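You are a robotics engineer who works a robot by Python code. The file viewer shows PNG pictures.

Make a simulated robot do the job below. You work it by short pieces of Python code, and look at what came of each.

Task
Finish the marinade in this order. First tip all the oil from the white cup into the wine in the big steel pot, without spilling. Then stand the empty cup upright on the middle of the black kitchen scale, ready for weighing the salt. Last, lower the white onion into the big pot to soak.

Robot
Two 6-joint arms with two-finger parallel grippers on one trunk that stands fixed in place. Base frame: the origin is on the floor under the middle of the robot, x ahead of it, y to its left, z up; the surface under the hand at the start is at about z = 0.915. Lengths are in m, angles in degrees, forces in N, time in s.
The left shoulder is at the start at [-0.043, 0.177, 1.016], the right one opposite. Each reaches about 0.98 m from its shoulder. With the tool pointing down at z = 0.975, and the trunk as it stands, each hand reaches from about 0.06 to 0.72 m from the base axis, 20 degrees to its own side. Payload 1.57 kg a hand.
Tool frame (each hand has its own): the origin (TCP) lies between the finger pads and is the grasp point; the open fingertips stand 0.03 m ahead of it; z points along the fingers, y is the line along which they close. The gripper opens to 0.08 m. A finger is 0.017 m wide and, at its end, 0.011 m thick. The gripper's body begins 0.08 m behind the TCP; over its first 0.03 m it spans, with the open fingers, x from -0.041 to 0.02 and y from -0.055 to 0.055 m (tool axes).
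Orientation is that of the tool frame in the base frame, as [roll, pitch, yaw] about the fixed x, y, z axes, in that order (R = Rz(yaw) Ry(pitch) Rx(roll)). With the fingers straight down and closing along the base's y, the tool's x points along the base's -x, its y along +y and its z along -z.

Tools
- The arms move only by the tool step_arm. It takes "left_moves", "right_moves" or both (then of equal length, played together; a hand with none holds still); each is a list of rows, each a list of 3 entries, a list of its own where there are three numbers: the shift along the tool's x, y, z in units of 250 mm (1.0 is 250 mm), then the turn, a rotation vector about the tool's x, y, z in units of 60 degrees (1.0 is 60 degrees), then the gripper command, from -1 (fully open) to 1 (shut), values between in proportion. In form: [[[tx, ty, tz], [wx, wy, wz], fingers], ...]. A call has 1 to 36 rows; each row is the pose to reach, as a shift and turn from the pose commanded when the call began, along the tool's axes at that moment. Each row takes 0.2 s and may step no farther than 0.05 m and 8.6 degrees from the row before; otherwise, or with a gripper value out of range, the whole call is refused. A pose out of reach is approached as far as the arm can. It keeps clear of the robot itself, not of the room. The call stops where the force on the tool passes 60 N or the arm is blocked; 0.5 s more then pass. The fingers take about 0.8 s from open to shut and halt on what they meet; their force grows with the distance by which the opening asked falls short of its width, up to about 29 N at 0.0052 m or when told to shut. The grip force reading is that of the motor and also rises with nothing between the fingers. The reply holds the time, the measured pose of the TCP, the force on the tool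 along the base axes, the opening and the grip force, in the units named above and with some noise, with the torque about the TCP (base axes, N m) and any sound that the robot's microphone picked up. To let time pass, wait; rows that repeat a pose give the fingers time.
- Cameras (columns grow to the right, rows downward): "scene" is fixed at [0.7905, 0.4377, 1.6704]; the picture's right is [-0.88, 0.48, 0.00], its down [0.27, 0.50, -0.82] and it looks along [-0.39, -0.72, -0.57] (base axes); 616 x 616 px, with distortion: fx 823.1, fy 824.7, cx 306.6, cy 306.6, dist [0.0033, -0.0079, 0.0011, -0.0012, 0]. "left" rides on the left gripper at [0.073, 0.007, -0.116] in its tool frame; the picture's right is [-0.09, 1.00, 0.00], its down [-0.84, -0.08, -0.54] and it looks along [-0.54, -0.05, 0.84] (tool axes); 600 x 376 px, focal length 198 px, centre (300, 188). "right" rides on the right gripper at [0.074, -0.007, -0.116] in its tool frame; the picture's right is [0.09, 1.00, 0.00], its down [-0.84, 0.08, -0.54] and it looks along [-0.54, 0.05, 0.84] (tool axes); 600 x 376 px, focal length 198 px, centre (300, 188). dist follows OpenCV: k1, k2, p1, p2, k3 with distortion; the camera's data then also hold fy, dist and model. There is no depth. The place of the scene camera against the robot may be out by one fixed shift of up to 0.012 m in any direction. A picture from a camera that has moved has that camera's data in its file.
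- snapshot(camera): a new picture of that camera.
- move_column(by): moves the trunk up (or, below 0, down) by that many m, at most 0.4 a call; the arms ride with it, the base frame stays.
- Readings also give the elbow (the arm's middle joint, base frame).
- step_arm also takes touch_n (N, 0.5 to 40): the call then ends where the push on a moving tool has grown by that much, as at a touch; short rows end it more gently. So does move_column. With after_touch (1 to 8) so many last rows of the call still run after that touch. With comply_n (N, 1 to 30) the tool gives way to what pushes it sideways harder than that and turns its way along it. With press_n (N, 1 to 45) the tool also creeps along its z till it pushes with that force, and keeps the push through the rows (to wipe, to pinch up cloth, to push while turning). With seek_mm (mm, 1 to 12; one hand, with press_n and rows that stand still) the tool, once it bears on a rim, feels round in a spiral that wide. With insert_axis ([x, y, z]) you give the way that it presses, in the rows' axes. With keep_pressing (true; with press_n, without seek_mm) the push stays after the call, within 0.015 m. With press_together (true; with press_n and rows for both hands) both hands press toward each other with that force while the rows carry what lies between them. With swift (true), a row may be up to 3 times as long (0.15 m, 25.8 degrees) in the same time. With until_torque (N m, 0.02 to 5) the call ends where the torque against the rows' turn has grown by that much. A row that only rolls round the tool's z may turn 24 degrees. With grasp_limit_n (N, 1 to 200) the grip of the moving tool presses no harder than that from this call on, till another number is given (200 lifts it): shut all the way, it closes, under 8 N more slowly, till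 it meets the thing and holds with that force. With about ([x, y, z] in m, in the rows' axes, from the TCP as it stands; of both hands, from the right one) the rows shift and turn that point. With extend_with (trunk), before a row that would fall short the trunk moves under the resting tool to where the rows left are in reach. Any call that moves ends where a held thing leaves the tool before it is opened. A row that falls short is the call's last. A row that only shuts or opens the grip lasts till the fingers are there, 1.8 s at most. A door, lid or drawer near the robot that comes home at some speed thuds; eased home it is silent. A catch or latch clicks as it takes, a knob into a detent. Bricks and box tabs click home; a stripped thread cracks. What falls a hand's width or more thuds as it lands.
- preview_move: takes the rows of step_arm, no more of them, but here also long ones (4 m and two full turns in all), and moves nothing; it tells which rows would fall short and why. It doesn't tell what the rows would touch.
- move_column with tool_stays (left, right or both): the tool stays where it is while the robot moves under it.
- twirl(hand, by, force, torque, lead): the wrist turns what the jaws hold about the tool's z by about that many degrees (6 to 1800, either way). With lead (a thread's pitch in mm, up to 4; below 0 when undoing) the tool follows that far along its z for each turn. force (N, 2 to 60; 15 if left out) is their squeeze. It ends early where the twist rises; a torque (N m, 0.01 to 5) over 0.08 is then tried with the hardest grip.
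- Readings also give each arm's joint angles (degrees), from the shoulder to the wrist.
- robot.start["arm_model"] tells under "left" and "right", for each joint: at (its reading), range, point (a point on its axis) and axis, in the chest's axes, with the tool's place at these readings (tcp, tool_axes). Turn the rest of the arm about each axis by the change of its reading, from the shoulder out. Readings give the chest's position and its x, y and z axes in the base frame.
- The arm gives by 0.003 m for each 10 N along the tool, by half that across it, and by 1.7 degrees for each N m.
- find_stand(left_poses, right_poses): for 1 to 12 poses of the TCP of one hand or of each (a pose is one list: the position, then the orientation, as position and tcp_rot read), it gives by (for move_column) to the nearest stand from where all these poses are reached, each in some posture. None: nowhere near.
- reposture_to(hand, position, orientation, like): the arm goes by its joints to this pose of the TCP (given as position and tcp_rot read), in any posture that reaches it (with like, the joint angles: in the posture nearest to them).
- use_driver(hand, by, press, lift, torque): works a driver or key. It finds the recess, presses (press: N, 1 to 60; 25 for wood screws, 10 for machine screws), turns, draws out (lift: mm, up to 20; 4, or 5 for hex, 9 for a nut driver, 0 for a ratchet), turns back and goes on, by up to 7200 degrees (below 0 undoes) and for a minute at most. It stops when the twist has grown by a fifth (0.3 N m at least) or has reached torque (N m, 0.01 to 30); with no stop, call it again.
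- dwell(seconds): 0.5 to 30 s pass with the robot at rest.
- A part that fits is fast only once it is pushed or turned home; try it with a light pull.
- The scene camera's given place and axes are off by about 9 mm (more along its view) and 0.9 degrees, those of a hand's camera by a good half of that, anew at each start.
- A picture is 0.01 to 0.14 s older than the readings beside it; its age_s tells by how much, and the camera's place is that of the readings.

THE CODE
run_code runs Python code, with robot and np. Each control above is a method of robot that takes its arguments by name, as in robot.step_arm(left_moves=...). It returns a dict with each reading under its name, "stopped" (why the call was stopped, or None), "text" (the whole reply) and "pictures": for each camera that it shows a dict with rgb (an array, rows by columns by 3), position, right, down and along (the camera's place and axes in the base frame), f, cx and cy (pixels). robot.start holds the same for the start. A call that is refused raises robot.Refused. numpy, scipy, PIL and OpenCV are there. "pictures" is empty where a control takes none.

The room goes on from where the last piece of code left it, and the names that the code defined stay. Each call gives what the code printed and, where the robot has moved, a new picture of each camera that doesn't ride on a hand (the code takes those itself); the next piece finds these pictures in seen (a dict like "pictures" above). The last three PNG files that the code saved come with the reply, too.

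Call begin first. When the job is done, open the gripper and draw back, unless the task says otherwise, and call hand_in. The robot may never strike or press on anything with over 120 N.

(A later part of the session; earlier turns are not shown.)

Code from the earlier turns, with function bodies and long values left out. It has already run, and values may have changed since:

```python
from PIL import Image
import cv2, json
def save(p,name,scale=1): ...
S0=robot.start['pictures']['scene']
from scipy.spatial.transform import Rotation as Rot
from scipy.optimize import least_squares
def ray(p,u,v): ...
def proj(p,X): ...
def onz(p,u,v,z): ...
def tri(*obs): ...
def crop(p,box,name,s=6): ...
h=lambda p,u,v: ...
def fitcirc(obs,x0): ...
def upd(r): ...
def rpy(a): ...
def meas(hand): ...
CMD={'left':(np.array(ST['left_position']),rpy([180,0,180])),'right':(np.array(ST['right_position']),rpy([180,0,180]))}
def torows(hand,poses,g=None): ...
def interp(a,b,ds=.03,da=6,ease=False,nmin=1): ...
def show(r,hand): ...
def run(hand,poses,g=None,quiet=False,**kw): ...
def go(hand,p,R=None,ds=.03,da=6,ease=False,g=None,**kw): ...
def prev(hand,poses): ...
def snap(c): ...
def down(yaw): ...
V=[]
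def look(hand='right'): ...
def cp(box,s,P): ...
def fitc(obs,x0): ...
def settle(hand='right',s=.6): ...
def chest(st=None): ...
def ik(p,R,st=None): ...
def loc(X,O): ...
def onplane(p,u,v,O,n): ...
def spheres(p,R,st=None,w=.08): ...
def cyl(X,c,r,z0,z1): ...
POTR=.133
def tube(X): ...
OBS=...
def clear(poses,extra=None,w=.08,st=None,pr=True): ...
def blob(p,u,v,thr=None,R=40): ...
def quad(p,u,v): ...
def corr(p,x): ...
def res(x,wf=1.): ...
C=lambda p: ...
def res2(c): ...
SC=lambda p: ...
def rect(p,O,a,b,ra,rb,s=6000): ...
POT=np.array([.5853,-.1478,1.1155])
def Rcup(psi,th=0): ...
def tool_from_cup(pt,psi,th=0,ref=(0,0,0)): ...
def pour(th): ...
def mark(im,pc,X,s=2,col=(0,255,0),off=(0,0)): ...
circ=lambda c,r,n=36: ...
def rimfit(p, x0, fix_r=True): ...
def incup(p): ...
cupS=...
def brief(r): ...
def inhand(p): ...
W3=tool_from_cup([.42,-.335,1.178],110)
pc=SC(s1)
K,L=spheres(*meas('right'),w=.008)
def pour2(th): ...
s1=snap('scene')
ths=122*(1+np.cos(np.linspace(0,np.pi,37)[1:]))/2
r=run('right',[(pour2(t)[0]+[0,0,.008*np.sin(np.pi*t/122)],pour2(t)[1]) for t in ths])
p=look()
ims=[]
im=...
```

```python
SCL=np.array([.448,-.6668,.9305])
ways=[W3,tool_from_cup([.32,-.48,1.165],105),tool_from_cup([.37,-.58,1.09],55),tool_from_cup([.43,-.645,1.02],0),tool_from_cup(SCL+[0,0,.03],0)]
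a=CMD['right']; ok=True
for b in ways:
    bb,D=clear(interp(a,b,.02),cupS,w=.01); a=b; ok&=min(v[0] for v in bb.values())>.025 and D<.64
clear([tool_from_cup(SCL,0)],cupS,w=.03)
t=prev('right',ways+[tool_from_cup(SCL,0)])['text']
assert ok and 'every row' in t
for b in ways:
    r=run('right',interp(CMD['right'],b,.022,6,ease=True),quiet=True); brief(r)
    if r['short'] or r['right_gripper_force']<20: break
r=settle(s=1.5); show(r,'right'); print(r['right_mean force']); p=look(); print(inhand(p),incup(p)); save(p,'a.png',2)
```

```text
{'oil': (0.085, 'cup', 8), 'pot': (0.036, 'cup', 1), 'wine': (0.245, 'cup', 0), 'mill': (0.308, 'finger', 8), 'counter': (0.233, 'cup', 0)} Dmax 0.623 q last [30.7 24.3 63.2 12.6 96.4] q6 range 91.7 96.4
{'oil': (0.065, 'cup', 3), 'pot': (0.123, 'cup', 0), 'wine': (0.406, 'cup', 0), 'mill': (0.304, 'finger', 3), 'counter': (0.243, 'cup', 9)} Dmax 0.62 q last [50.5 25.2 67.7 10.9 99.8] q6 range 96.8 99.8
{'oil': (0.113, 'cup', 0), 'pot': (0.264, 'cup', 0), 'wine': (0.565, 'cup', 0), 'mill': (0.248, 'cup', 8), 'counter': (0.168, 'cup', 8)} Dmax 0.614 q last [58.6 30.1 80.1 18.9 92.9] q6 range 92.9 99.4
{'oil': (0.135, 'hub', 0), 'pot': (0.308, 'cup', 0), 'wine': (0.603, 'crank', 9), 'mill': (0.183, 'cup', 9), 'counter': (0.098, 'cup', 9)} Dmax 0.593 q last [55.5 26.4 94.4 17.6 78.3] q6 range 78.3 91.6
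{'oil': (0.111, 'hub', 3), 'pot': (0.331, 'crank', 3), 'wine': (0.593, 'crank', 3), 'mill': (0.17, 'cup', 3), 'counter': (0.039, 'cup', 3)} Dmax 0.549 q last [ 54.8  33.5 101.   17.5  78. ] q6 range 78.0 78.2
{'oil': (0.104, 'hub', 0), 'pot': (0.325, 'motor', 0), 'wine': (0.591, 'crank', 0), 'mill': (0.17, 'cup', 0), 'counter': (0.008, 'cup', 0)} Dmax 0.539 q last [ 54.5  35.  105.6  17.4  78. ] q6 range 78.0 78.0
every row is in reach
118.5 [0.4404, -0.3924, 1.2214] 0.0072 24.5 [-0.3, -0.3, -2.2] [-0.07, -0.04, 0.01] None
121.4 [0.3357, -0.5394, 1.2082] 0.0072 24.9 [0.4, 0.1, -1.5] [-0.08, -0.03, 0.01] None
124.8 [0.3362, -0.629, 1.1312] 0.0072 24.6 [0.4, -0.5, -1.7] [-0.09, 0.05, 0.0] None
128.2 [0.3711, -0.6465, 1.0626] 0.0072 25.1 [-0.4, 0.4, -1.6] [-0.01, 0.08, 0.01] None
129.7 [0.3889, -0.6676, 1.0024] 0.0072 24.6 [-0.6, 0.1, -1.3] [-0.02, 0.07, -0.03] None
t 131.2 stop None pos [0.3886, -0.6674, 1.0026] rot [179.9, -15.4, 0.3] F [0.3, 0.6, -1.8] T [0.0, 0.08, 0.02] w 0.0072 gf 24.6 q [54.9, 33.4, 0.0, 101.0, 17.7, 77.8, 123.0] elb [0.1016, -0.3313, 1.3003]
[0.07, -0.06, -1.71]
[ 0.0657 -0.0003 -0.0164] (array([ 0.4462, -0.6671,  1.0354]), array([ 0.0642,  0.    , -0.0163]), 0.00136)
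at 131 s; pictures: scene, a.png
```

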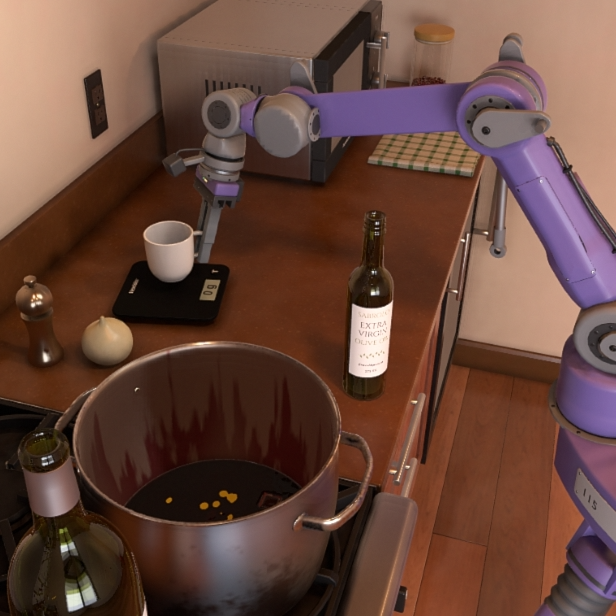

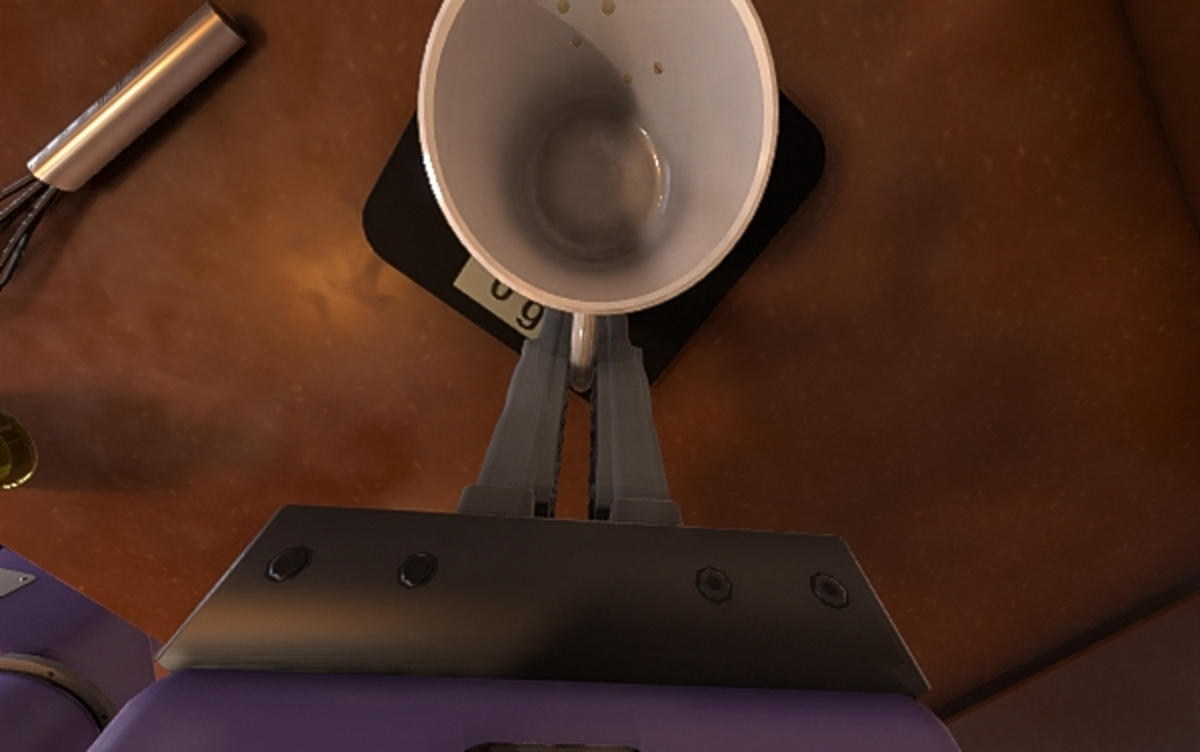

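```python
go('right',tool_from_cup(SCL+[0,0,.008],0)[0],ds=.006,quiet=True); settle()
tg=tool_from_cup(SCL+[0,0,-.005],0)
r=run('right',interp(CMD['right'],tg,.001),touch_n=2.5); r=settle(s=1.5); show(r,'right'); print(r['right_mean force'], 'expected z',tool_from_cup(SCL,0)[0])
p=look(); print(inhand(p)); save(p,'a.png',2); crop(snap('scene'),(90,190,260,340),'b.png',6)
```

```text
!! short 0.0084 0.5
t 135.0 stop stopped in row 8 (right hand): the force on the tool changed by as much as was asked; the commanded pose now lies on the row's line, as far along as the tool got pos [0.3897, -0.6673, 0.9763] rot [179.9, -15.4, 0.3] F [0.2, -0.2, -1.7] T [0.01, 0.09, 0.0] w 0.0072 gf 25.4 q [54.7, 34.8, 0.0, 105.0, 17.7, 77.7, 123.2] elb [0.1079, -0.3373, 1.2913]
   > right joints allow a turn about the tool's z of: [40.0, -290.0]
   > stopped in row 8 (right hand): the force on the tool changed by as much as was asked; the commanded pose now lies on the row's line, as far along as the tool got
t 136.5 stop None pos [0.3898, -0.6673, 0.9759] rot [179.9, -15.5, 0.3] F [-0.6, 0.4, -1.7] T [0.0, 0.05, 0.01] w 0.0072 gf 24.6 q [54.7, 34.8, 0.0, 105.1, 17.7, 77.7, 123.2] elb [0.1079, -0.3373, 1.2913]
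[0.04, -0.15, -1.11] expected z [ 0.38870566 -0.667       0.97294418]
[ 0.0657 -0.0004 -0.0164]
at 136 s; pictures: scene, a.png, b.png
```

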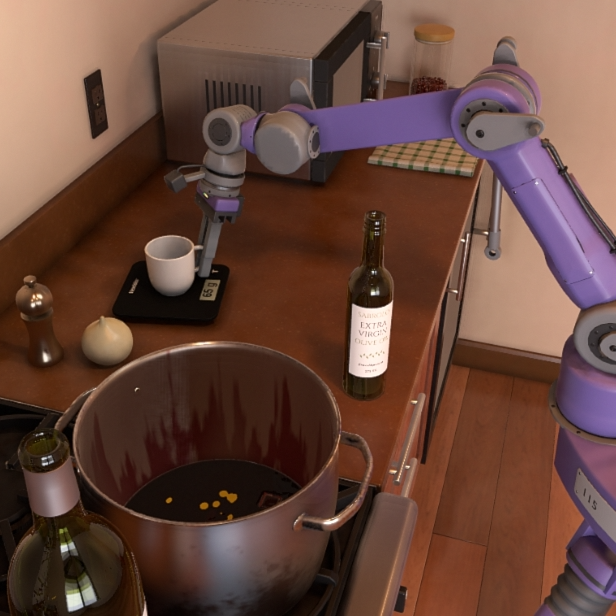

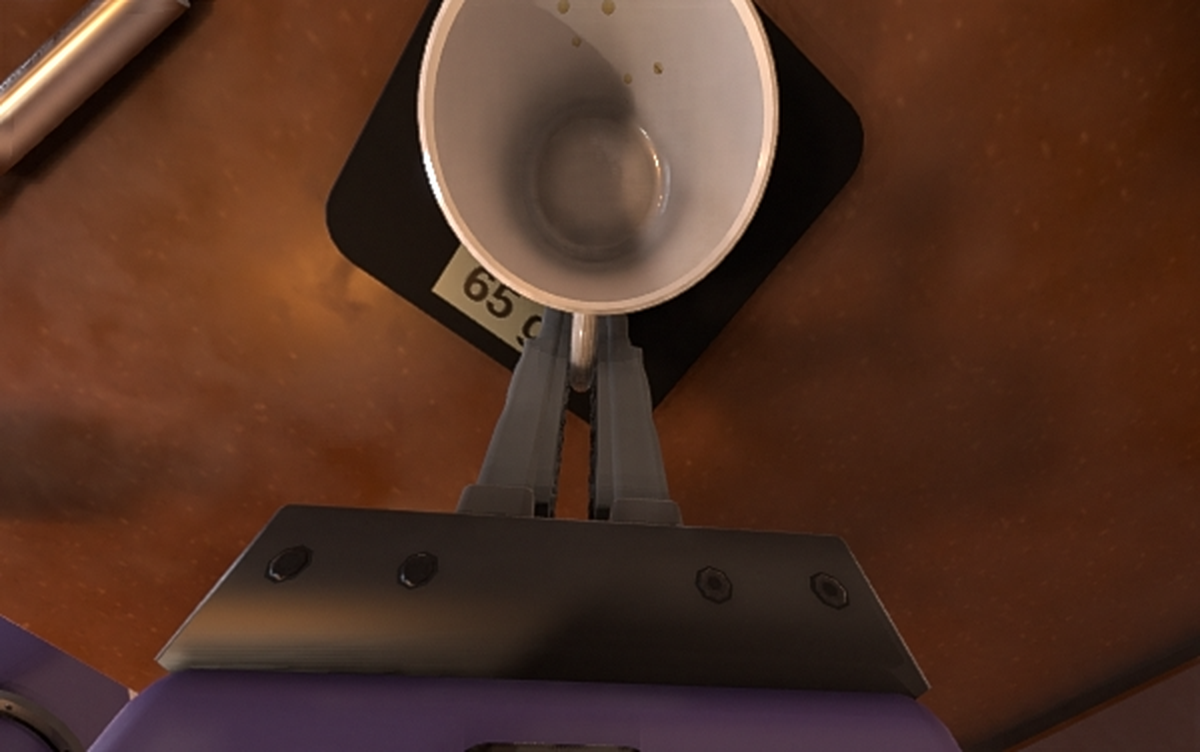

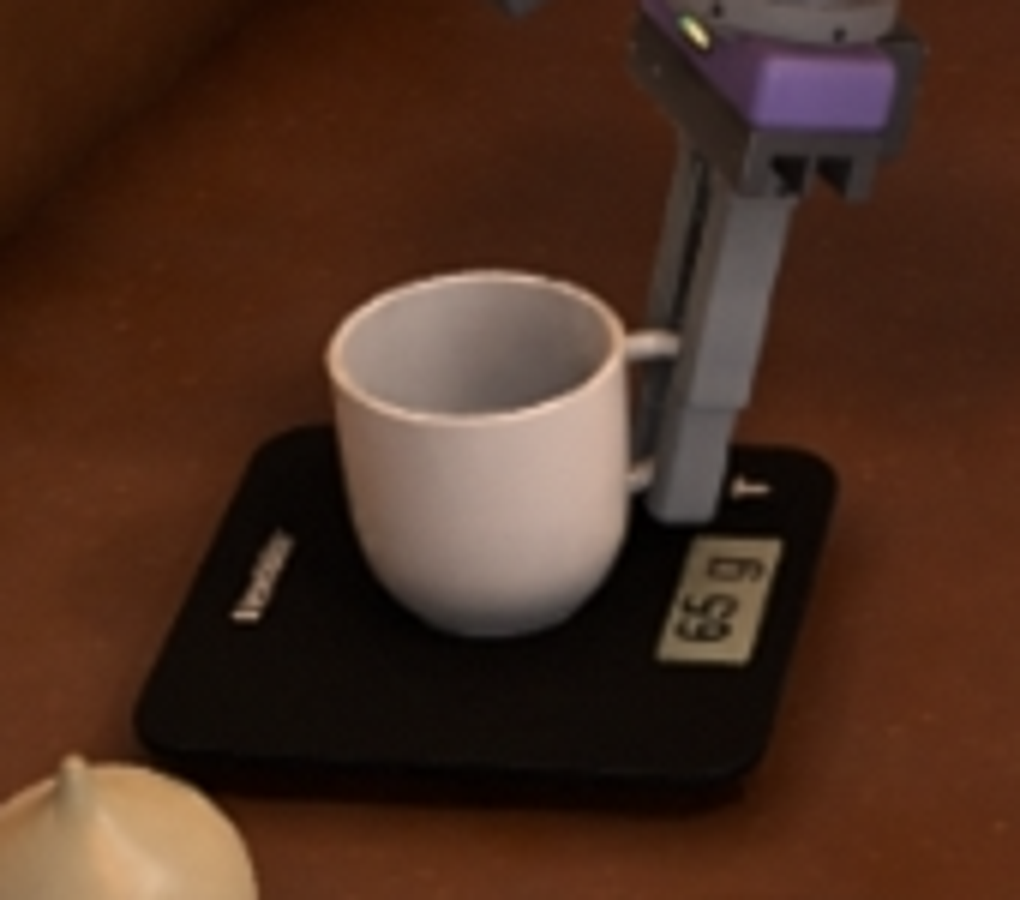

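```python
go('right',CMD['right'][0]+[0,0,-.0004],quiet=True); r=settle(s=1); print(r['right_mean force'])
gs=[.85,.7,.5,.3,.2,.2,.2]
run('right',[CMD['right']]*len(gs),g=gs); settle()
p0,Rr=CMD['right']
r=run('right',interp(CMD['right'],(p0-.09*Rr.apply([0,0,1]),Rr),.01,ease=True)); settle(); p=look(); save(p,'a.png',2); crop(snap('scene'),(10,190,260,380),'b.png',5)
CUP2=rimfit(p,SCL+[0,0,.076]); print(CUP2)
```

```text
[0.16, -0.13, -1.16]
t 139.9 stop None pos [0.3897, -0.6671, 0.976] rot [179.8, -15.3, -0.2] F [0.4, 0.2, 0.6] T [0.01, -0.02, -0.03] w 0.0322 gf 0.1 q [54.6, 34.8, 0.0, 105.1, 17.6, 77.7, 123.6] elb [0.1079, -0.3373, 1.2913]
   > right joints allow a turn about the tool's z of: [40.0, -290.0]
t 143.8 stop None pos [0.3655, -0.6673, 1.062] rot [179.8, -15.3, -0.2] F [-0.6, 0.2, -0.4] T [-0.02, 0.02, 0.03] w 0.0322 gf 0.1 q [57.3, 29.2, 0.0, 93.1, 18.2, 78.5, 121.0] elb [0.0839, -0.3175, 1.315]
   > right joints allow a turn about the tool's z of: [50.0, -290.0]
(array([ 0.4469, -0.6675,  1.0089]), 0.00014)
at 144 s; pictures: scene, a.png, b.png
```

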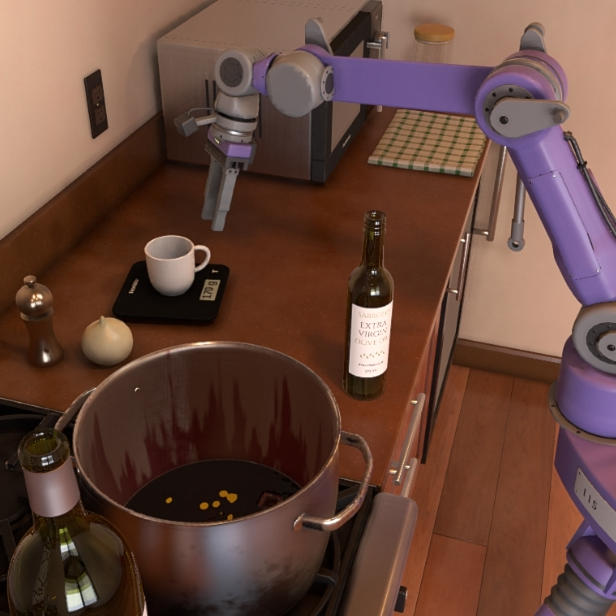

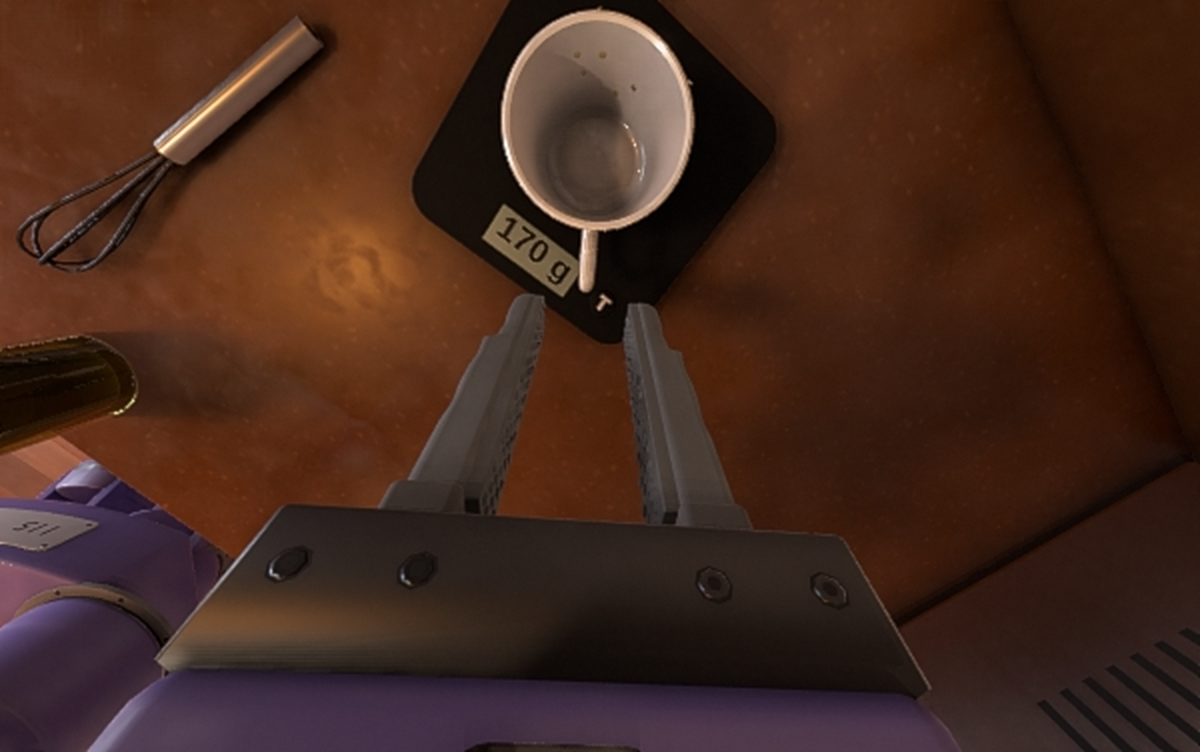

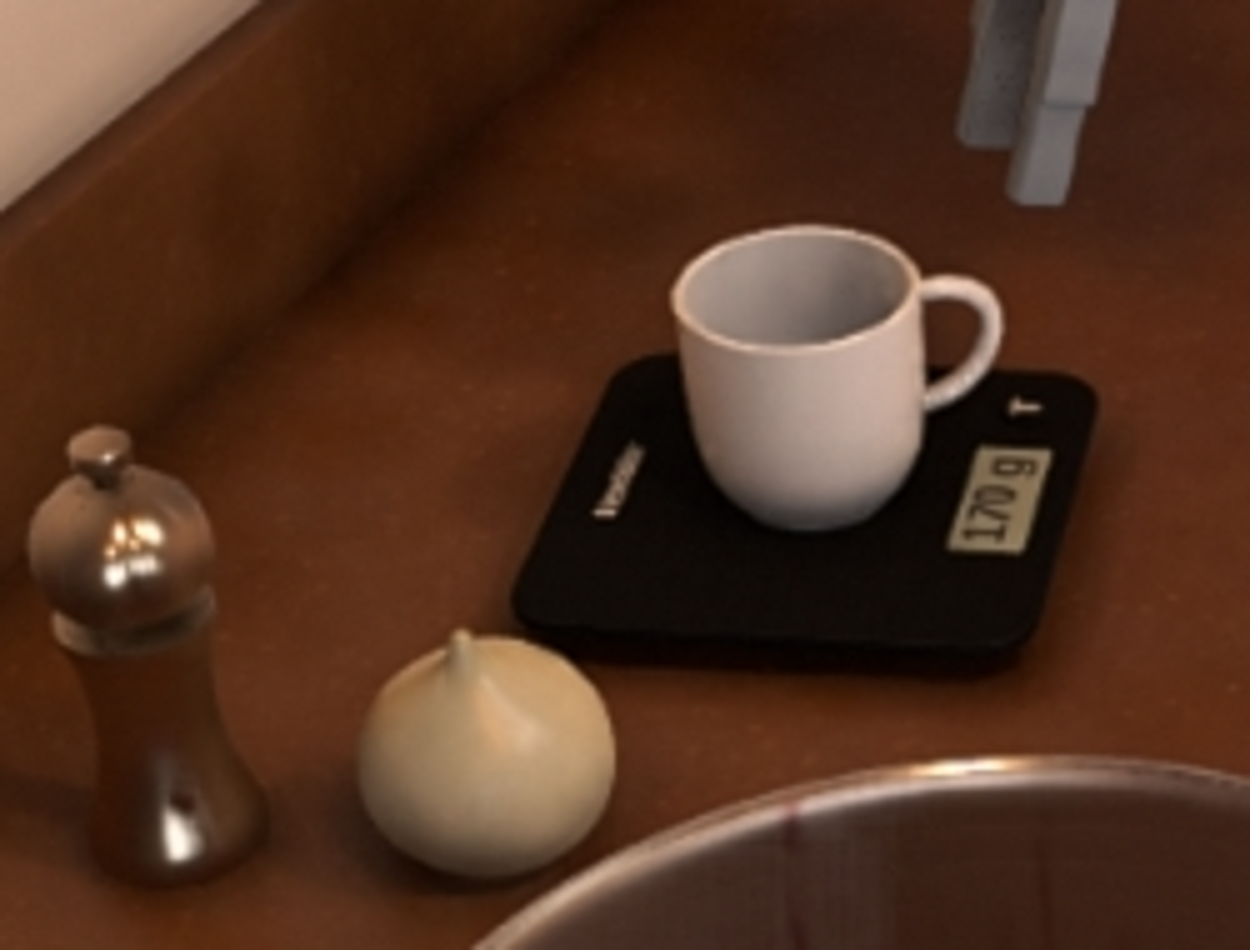

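```python
OBS['cup']=lambda X:min(cyl(X,(.447,-.6675),.04,.9,1.009),cyl(X,(.395,-.6675),.018,.9,1.002))
OBS['scale']=lambda X:cyl(X,(.448,-.667),.105,.9,.934)
def outline(pc,c,R0_=.036,n=72,skip_tip=True,tip=np.array([.5938,-.5537,.9885])):
    g=pc['rgb'].astype(np.float32); f=g[...,1]+.5*g[...,2]
    o=np.array(pc['position']); d=c-o; d/=np.linalg.norm(d); e1=np.cross(d,[0,0,1]); e1/=np.linalg.norm(e1); e2=np.cross(d,e1); out=[]
    td=tip-c; td=td-d*(td@d)
    for a in np.linspace(0,6.283,n,endpoint=False):
        e=np.cos(a)*e1+np.sin(a)*e2
        if skip_tip and np.linalg.norm(td)>.022 and e@td/np.linalg.norm(td)>.85: continue
        rr=np.linspace(R0_-.010,R0_+.010,81); uv=proj(pc,c+rr[:,None]*e).astype(np.float32)
        if uv.min()<1: continue
        val=cv2.remap(f,uv[None,:,0],uv[None,:,1],cv2.INTER_LINEAR)[0]
        dd=np.convolve(np.gradient(val),np.ones(5)/5,'same'); i=np.argmin(dd)
        if 3<i<77: out.append(uv[i])
    return out
c0=np.array([.590,-.553,.947])
vs=[C(V[4]),C(V[5]),C(V[6]),C(V[7]),C(V[8]),SC(S0)]
def ellres(x,obs):
    c=x[:3]; A=np.array([[x[3],x[6],x[7]],[x[6],x[4],x[8]],[x[7],x[8],x[5]]]); Ai=np.linalg.inv(A); r=[]
    for pc,P in obs:
        for u,v in P:
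            o,d=ray(pc,float(u),float(v)); o=Ai@(o-c); d=Ai@d; d/=np.linalg.norm(d); r.append((np.linalg.norm(o-d*(o@d))-1)*.036)
    return np.array(r)
obs=[(pc,outline(pc,c0)) for pc in vs]
s=least_squares(ellres,np.r_[c0,.036,.036,.032,0,0,0],args=(obs,),loss='soft_l1',f_scale=.0005,x_scale=.001); x=s.x
print(x.round(4),np.std(s.fun)); A=np.array([[x[3],x[6],x[7]],[x[6],x[4],x[8]],[x[7],x[8],x[5]]]); print(np.linalg.eigh(A))
ON=x[:3]
ims=[]
for pc,P in obs:
    u,v=proj(pc,ON)[0].astype(int); im=cv2.resize(cv2.copyMakeBorder(pc['rgb'],50,50,50,50,0)[v:v+100,u:u+100],None,fx=4,fy=4,interpolation=cv2.INTER_CUBIC)
    for a,b in P: cv2.circle(im,(int((a-u+50.5)*4),int((b-v+50.5)*4)),1,(0,255,0))
    ims.append(im)
Image.fromarray(np.vstack([np.hstack(ims[:3]),np.hstack(ims[3:])])).save('a.png')
```

```text
[ 5.901e-01 -5.585e-01  9.407e-01  3.790e-02  3.720e-02  3.200e-02
  1.100e-03  7.000e-04 -1.600e-03] 0.0007095568554945278
EighResult(eigenvalues=array([0.03141924, 0.03694875, 0.03868887]), eigenvectors=array([[ 0.15221514,  0.61232603,  0.77581402],
       [-0.28461129, -0.72455374,  0.62770877],
       [-0.94648136,  0.31635221, -0.06398686]]))
at 144 s; pictures: a.png
```

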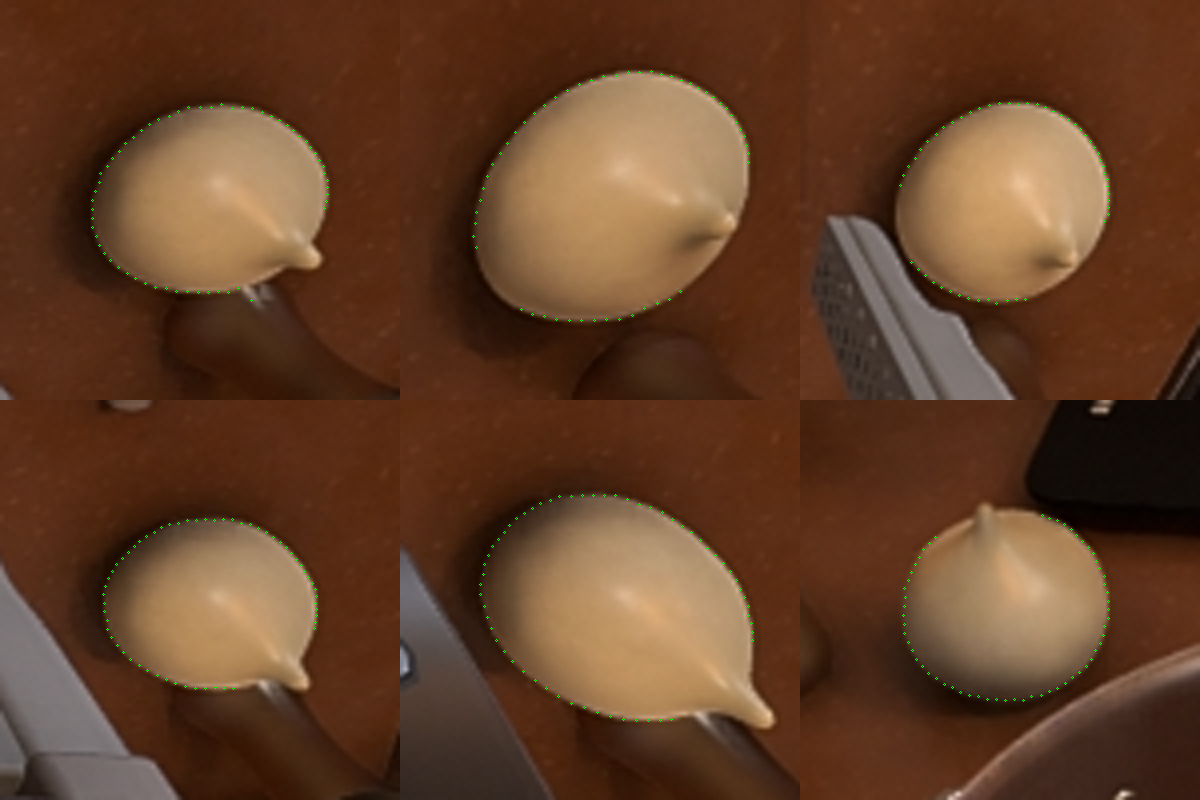

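```python
def Rtilt(psi,beta):
    b=np.radians(beta); return Rot.from_euler('z',psi,degrees=True)*Rot.from_matrix(np.c_[[np.cos(b),0,np.sin(b)],[0,-1,0],[np.sin(b),0,-np.cos(b)]])
ON=np.array([.590,-.5585,.944])
for psi_ in (-10,0,10,20,30):
    for beta in (30,38,46,54):
        R=Rtilt(psi_,beta); z=R.apply([0,0,1])
        b,D=clear([(ON-d*z,R) for d in(.012,.05,.09)],pr=False)
        print(psi_,beta,round(D,3),{k:b[k][:2] for k in('oil','cup','mill','counter','pot')},ik(ON-.012*z,R)['q'])
```

```text
-10 30 0.543 {'oil': (0.022, 'fore'), 'cup': (0.045, 'body'), 'mill': (0.051, 'finger'), 'counter': (0.01, 'finger'), 'pot': (0.164, 'motor')} [ 36.   38.5 108.   18.6  58.6]
-10 38 0.515 {'oil': (0.023, 'fore'), 'cup': (0.039, 'body'), 'mill': (0.05, 'finger'), 'counter': (0.011, 'finger'), 'pot': (0.17, 'motor')} [ 37.1  36.1 113.7  24.5  52.3]
-10 46 0.49 {'oil': (0.026, 'fore'), 'cup': (0.035, 'body'), 'mill': (0.049, 'finger'), 'counter': (0.012, 'finger'), 'pot': (0.178, 'motor')} [ 38.   35.  119.3  31.7  46.4]
-10 54 0.468 {'oil': (0.014, 'motor'), 'cup': (0.033, 'body'), 'mill': (0.048, 'finger'), 'counter': (0.013, 'finger'), 'pot': (0.186, 'motor')} [ 38.9  35.1 125.   40.4  41.1]
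0 30 0.553 {'oil': (0.029, 'fore'), 'cup': (0.038, 'body'), 'mill': (0.043, 'finger'), 'counter': (0.01, 'finger'), 'pot': (0.18, 'motor')} [ 37.6  40.3 106.7  24.   62.2]
0 38 0.528 {'oil': (0.035, 'fore'), 'cup': (0.029, 'body'), 'mill': (0.042, 'finger'), 'counter': (0.011, 'finger'), 'pot': (0.189, 'motor')} [ 39.1  38.3 112.2  31.4  57.3]
0 46 0.505 {'oil': (0.04, 'fore'), 'cup': (0.016, 'body'), 'mill': (0.041, 'finger'), 'counter': (0.012, 'finger'), 'pot': (0.199, 'motor')} [ 40.4  37.4 117.6  39.7  53.1]
0 54 0.486 {'oil': (0.046, 'fore'), 'cup': (0.01, 'body'), 'mill': (0.04, 'finger'), 'counter': (0.013, 'finger'), 'pot': (0.209, 'motor')} [ 41.6  37.7 123.   49.   49.6]
10 30 0.566 {'oil': (0.036, 'fore'), 'cup': (0.036, 'body'), 'mill': (0.035, 'finger'), 'counter': (0.01, 'finger'), 'pot': (0.195, 'motor')} [ 39.   42.8 104.8  28.1  66.6]
10 38 0.545 {'oil': (0.044, 'fore'), 'cup': (0.022, 'body'), 'mill': (0.034, 'finger'), 'counter': (0.011, 'finger'), 'pot': (0.207, 'motor')} [ 40.7  41.2 110.   36.3  63.2]
10 46 0.526 {'oil': (0.051, 'fore'), 'cup': (0.004, 'body'), 'mill': (0.033, 'finger'), 'counter': (0.012, 'finger'), 'pot': (0.219, 'finger')} [ 42.3  40.6 115.1  45.   60.6]
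10 54 0.51 {'oil': (0.056, 'hub'), 'cup': (-0.01, 'body'), 'mill': (0.032, 'finger'), 'counter': (0.013, 'finger'), 'pot': (0.219, 'finger')} [ 43.7  41.2 120.1  54.1  58.6]
20 30 0.582 {'oil': (0.026, 'hub'), 'cup': (0.038, 'body'), 'mill': (0.028, 'finger'), 'counter': (0.01, 'finger'), 'pot': (0.209, 'motor')} [ 40.   45.8 102.3  31.1  71.5]
20 38 0.565 {'oil': (0.035, 'hub'), 'cup': (0.021, 'body'), 'mill': (0.027, 'finger'), 'counter': (0.011, 'finger'), 'pot': (0.22, 'finger')} [ 42.   44.7 107.1  39.6  69.6]
20 46 0.55 {'oil': (0.038, 'hub'), 'cup': (0.0, 'body'), 'mill': (0.026, 'finger'), 'counter': (0.012, 'finger'), 'pot': (0.22, 'finger')} [ 43.7  44.6 111.8  48.2  68.4]
20 54 0.538 {'oil': (0.037, 'hub'), 'cup': (-0.019, 'body'), 'mill': (0.025, 'finger'), 'counter': (0.013, 'finger'), 'pot': (0.219, 'finger')} [ 45.3  45.4 116.4  57.   67.7]
30 30 0.605 {'oil': (0.009, 'hub'), 'cup': (0.044, 'body'), 'mill': (0.021, 'finger'), 'counter': (-0.002, 'rod'), 'pot': (0.221, 'motor')} [40.7 49.6 99.1 33.  76.6]
30 38 0.589 {'oil': (0.015, 'hub'), 'cup': (0.024, 'body'), 'mill': (0.02, 'finger'), 'counter': (0.002, 'rod'), 'pot': (0.222, 'finger')} [ 42.8  49.  103.4  41.5  76.1]
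30 46 0.577 {'oil': (0.019, 'hub'), 'cup': (0.003, 'body'), 'mill': (0.019, 'finger'), 'counter': (0.001, 'rod'), 'pot': (0.222, 'finger')} [ 44.6  49.3 107.6  49.9  76.1]
30 54 0.568 {'oil': (0.02, 'hub'), 'cup': (-0.014, 'body'), 'mill': (0.018, 'finger'), 'counter': (-0.004, 'rod'), 'pot': (0.221, 'finger')} [ 46.2  50.4 111.7  58.3  76.5]
at 144 s; pictures: none, as the robot has not moved
```

```python
RO=Rtilt(0,36); zo=RO.apply([0,0,1])
ways=[(np.array([.38,-.63,1.11]),Rtilt(0,20)),(ON-.17*zo,RO),(ON-.12*zo,RO),(ON-.085*zo,RO)]
a=CMD['right']; ok=True
for b in ways:
    bb,D=clear(interp(a,b,.015)); a=b; ok&=min(v[0] for v in bb.values())>.025 and D<.64
t=prev('right',ways+[(ON-.012*zo,RO)])['text']
assert ok and 'every row' in t
OV=[]
for b in ways:
    r=run('right',interp(CMD['right'],b,.02,5,ease=True),g=-1,quiet=True); brief(r)
    if r['short']: break
    settle(); OV.append(look())
show(r,'right'); save(OV[-1],'a.png',2); save(OV[-3],'b.png',2)
```

```text
{'oil': (0.141, 'hub', 0), 'pot': (0.333, 'finger', 4), 'wine': (0.605, 'crank', 0), 'mill': (0.252, 'finger', 4), 'counter': (0.126, 'finger', 0), 'cup': (0.045, 'finger', 0), 'scale': (0.107, 'finger', 0)} Dmax 0.558 q last [55.7 22.6 88.8 22.  75.7] q6 range 75.7 78.0
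{'oil': (0.089, 'motor', 8), 'pot': (0.228, 'finger', 8), 'wine': (0.517, 'finger', 8), 'mill': (0.135, 'finger', 8), 'counter': (0.139, 'finger', 8), 'cup': (0.053, 'finger', 6), 'scale': (0.12, 'finger', 8)} Dmax 0.548 q last [45.9 20.3 98.9 32.9 62.2] q6 range 62.2 74.3
{'oil': (0.077, 'fore', 3), 'pot': (0.223, 'finger', 3), 'wine': (0.505, 'finger', 3), 'mill': (0.106, 'finger', 3), 'counter': (0.098, 'finger', 3), 'cup': (0.055, 'finger', 3), 'scale': (0.079, 'finger', 3)} Dmax 0.513 q last [ 43.4  25.5 103.5  31.8  60.9] q6 range 60.9 61.8
{'oil': (0.061, 'fore', 2), 'pot': (0.216, 'motor', 2), 'wine': (0.497, 'finger', 2), 'mill': (0.085, 'finger', 2), 'counter': (0.07, 'finger', 2), 'cup': (0.052, 'body', 2), 'scale': (0.053, 'finger', 2)} Dmax 0.518 q last [ 41.8  29.5 106.3  31.   60. ] q6 range 60.0 60.6
every row is in reach
145.9 [0.3795, -0.6316, 1.1105] 0.08 0.2 [1.2, 0.2, 0.4] [-0.01, 0.0, 0.01] None
149.1 [0.4909, -0.5594, 1.0817] 0.08 0.1 [-0.4, 0.9, -0.2] [0.0, -0.01, 0.0] None
150.8 [0.52, -0.561, 1.042] 0.08 0.1 [0.5, 0.4, -0.1] [-0.01, 0.02, 0.01] None
152.4 [0.5404, -0.5605, 1.0138] 0.08 0.2 [-0.4, -0.8, -0.2] [0.0, 0.0, -0.02] None
t 152.4 stop None pos [0.5404, -0.5605, 1.0138] rot [-179.9, -35.7, -0.4] F [-0.4, -0.8, -0.2] T [0.0, 0.0, -0.02] w 0.08 gf 0.2 q [41.8, 29.7, 0.0, 105.9, 30.7, 60.2, 130.1] elb [0.1212, -0.2906, 1.3146]
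   > right joints allow a turn about the tool's z of: [40.0, -300.0]
at 153 s; pictures: scene, a.png, b.png
```

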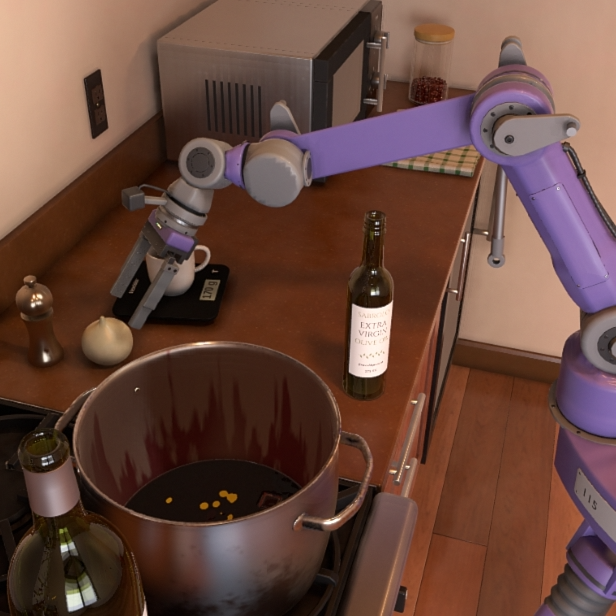

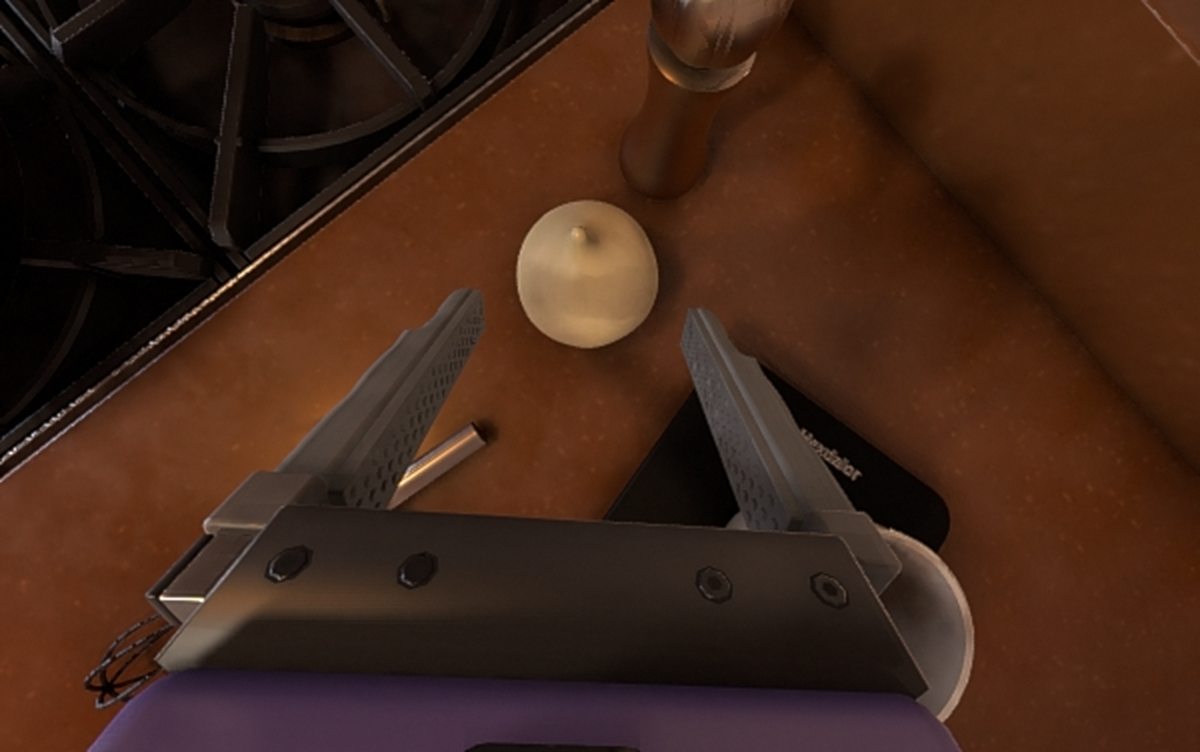

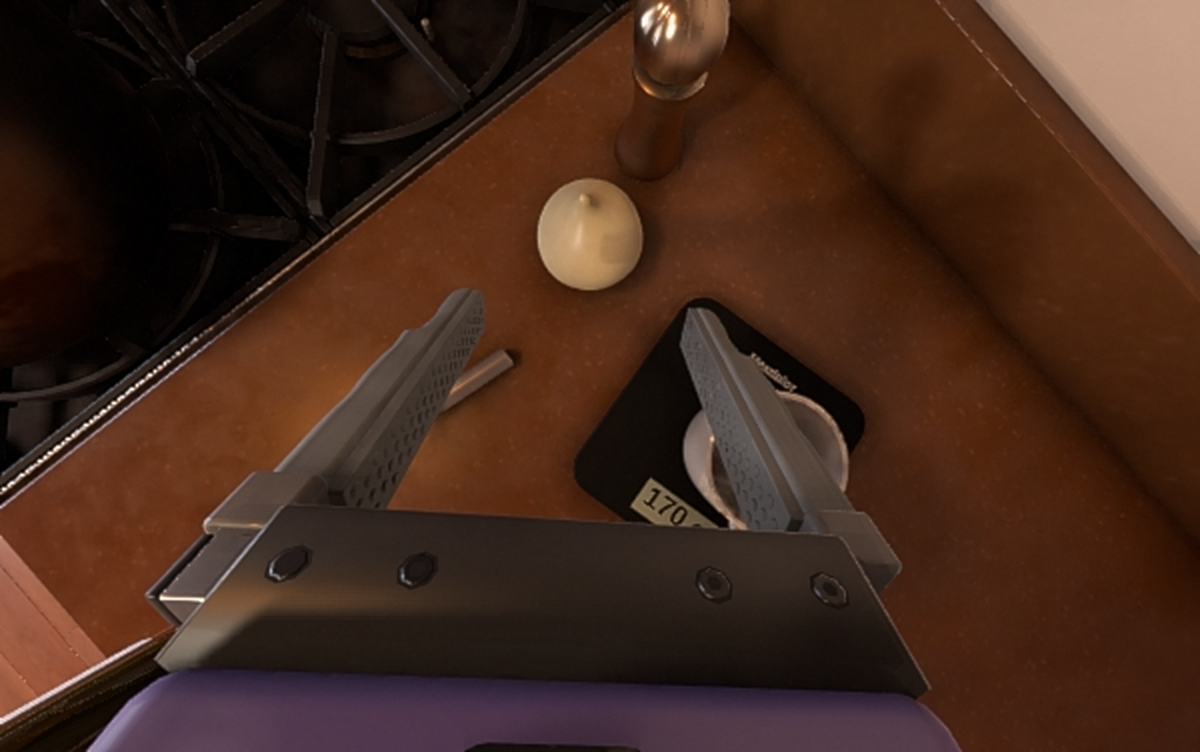

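```python
def onfit(extra):
    obs=[(pc,outline(pc,ON,skip_tip=True)) for pc in vs+[C(q) for q in extra]]
    s=least_squares(ellres,np.r_[ON,.037,.037,.032,0,0,0],args=(obs,),loss='soft_l1',f_scale=.0005,x_scale=.001); return s.x
x=onfit(OV[1:]); print(x.round(4))
def lateral(p,c):
    # left/right limits of the onion along tool y, at the centre's range
    pc=C(p); t,Rt=p['tcp']; ys=[]; o=pc['position']; D=np.linalg.norm(c-o); d0=(c-o)/D
    ey=Rt.apply([0,1,0]); 
    for u,v in outline(pc,c,n=180,skip_tip=False):
        _,d=ray(pc,float(u),float(v)); X=o+d*((c-o)@d); ys.append(Rt.inv().apply(X-t))
    ys=np.array(ys); return ys[:,1].min().round(4),ys[:,1].max().round(4),((ys[:,1].min()+ys[:,1].max())/2).round(4),Rt.inv().apply(c-t).round(4)
for q in OV[1:]: print(lateral(q,x[:3]))
ON=x[:3].copy()
r=run('right',interp(CMD['right'],(ON-.052*zo,RO),.006),touch_n=4); settle(); p=look(); OV.append(p); print(lateral(p,ON)); save(p,'a.png',2)
```

```text
[ 5.900e-01 -5.591e-01  9.404e-01  3.770e-02  3.750e-02  3.240e-02
  7.000e-04  3.000e-04 -1.300e-03]
(np.float64(-0.0369), np.float64(0.0372), np.float64(0.0002), array([-0.0018, -0.0009,  0.1728]))
(np.float64(-0.0385), np.float64(0.0355), np.float64(-0.0015), array([-0.0023, -0.0021,  0.1236]))
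(np.float64(-0.035), np.float64(0.0382), np.float64(0.0016), array([-0.0027, -0.0014,  0.0887]))
t 154.8 stop None pos [0.5609, -0.5599, 0.9818] rot [-179.9, -35.7, -0.5] F [0.1, 1.1, 0.1] T [0.0, 0.02, 0.0] w 0.08 gf 0.0 q [40.4, 34.1, 0.0, 108.7, 30.0, 59.4, 131.5] elb [0.1375, -0.3027, 1.2933]
   > right joints allow a turn about the tool's z of: [40.0, -300.0]
(np.float64(-0.0368), np.float64(0.0362), np.float64(-0.0003), array([-0.0004, -0.0008,  0.051 ]))
at 155 s; pictures: scene, a.png
```

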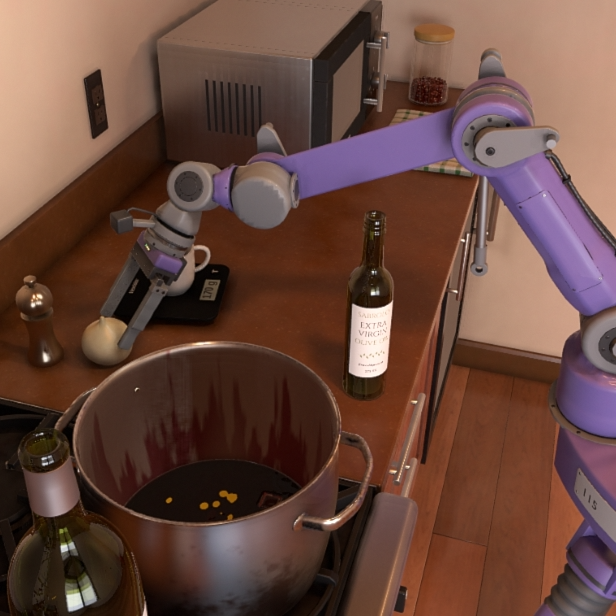

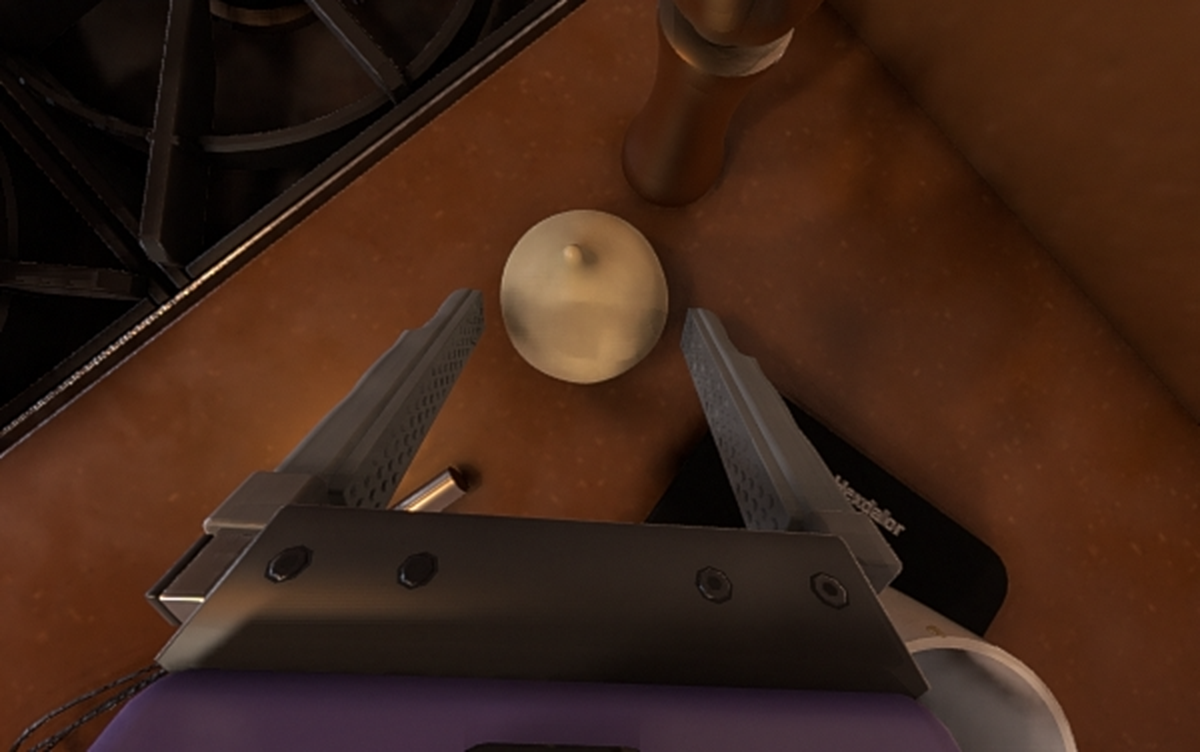

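```python
ON=np.array([.590,-.5591,.9425]); GO=(ON-.014*zo,RO)
clear(interp(CMD['right'],GO,.01))
r=run('right',interp(CMD['right'],GO,.003),touch_n=4); r=settle(); show(r,'right'); p=look(); OV.append(p); print(lateral(p,ON)); save(p,'a.png',2); crop(snap('scene'),(10,190,260,380),'b.png',5)
```

```text
{'oil': (0.034, 'fore', 3), 'pot': (0.188, 'motor', 3), 'wine': (0.484, 'finger', 3), 'mill': (0.044, 'finger', 3), 'counter': (0.011, 'finger', 3), 'cup': (0.028, 'body', 1), 'scale': (0.036, 'finger', 1)} Dmax 0.533 q last [ 38.8  38.6 110.9  29.5  58.5] q6 range 58.5 59.1
t 158.4 stop None pos [0.5819, -0.5609, 0.9535] rot [-179.9, -35.7, -0.4] F [0.1, 0.2, -0.7] T [0.0, -0.01, 0.03] w 0.08 gf 0.0 q [38.9, 38.8, 0.0, 110.5, 29.2, 58.7, 133.0] elb [0.1563, -0.3105, 1.2729]
   > right joints allow a turn about the tool's z of: [40.0, -300.0]
t 159.0 stop None pos [0.5819, -0.5611, 0.9536] rot [-179.9, -35.7, -0.4] F [-0.1, -0.3, 0.7] T [0.0, 0.01, -0.02] w 0.08 gf 0.1 q [38.9, 38.8, 0.0, 110.5, 29.2, 58.7, 133.0] elb [0.1563, -0.3105, 1.2729]
(np.float64(-0.0403), np.float64(0.0343), np.float64(-0.003), array([ 0.0001, -0.002 ,  0.0137]))
at 159 s; pictures: scene, a.png, b.png
```

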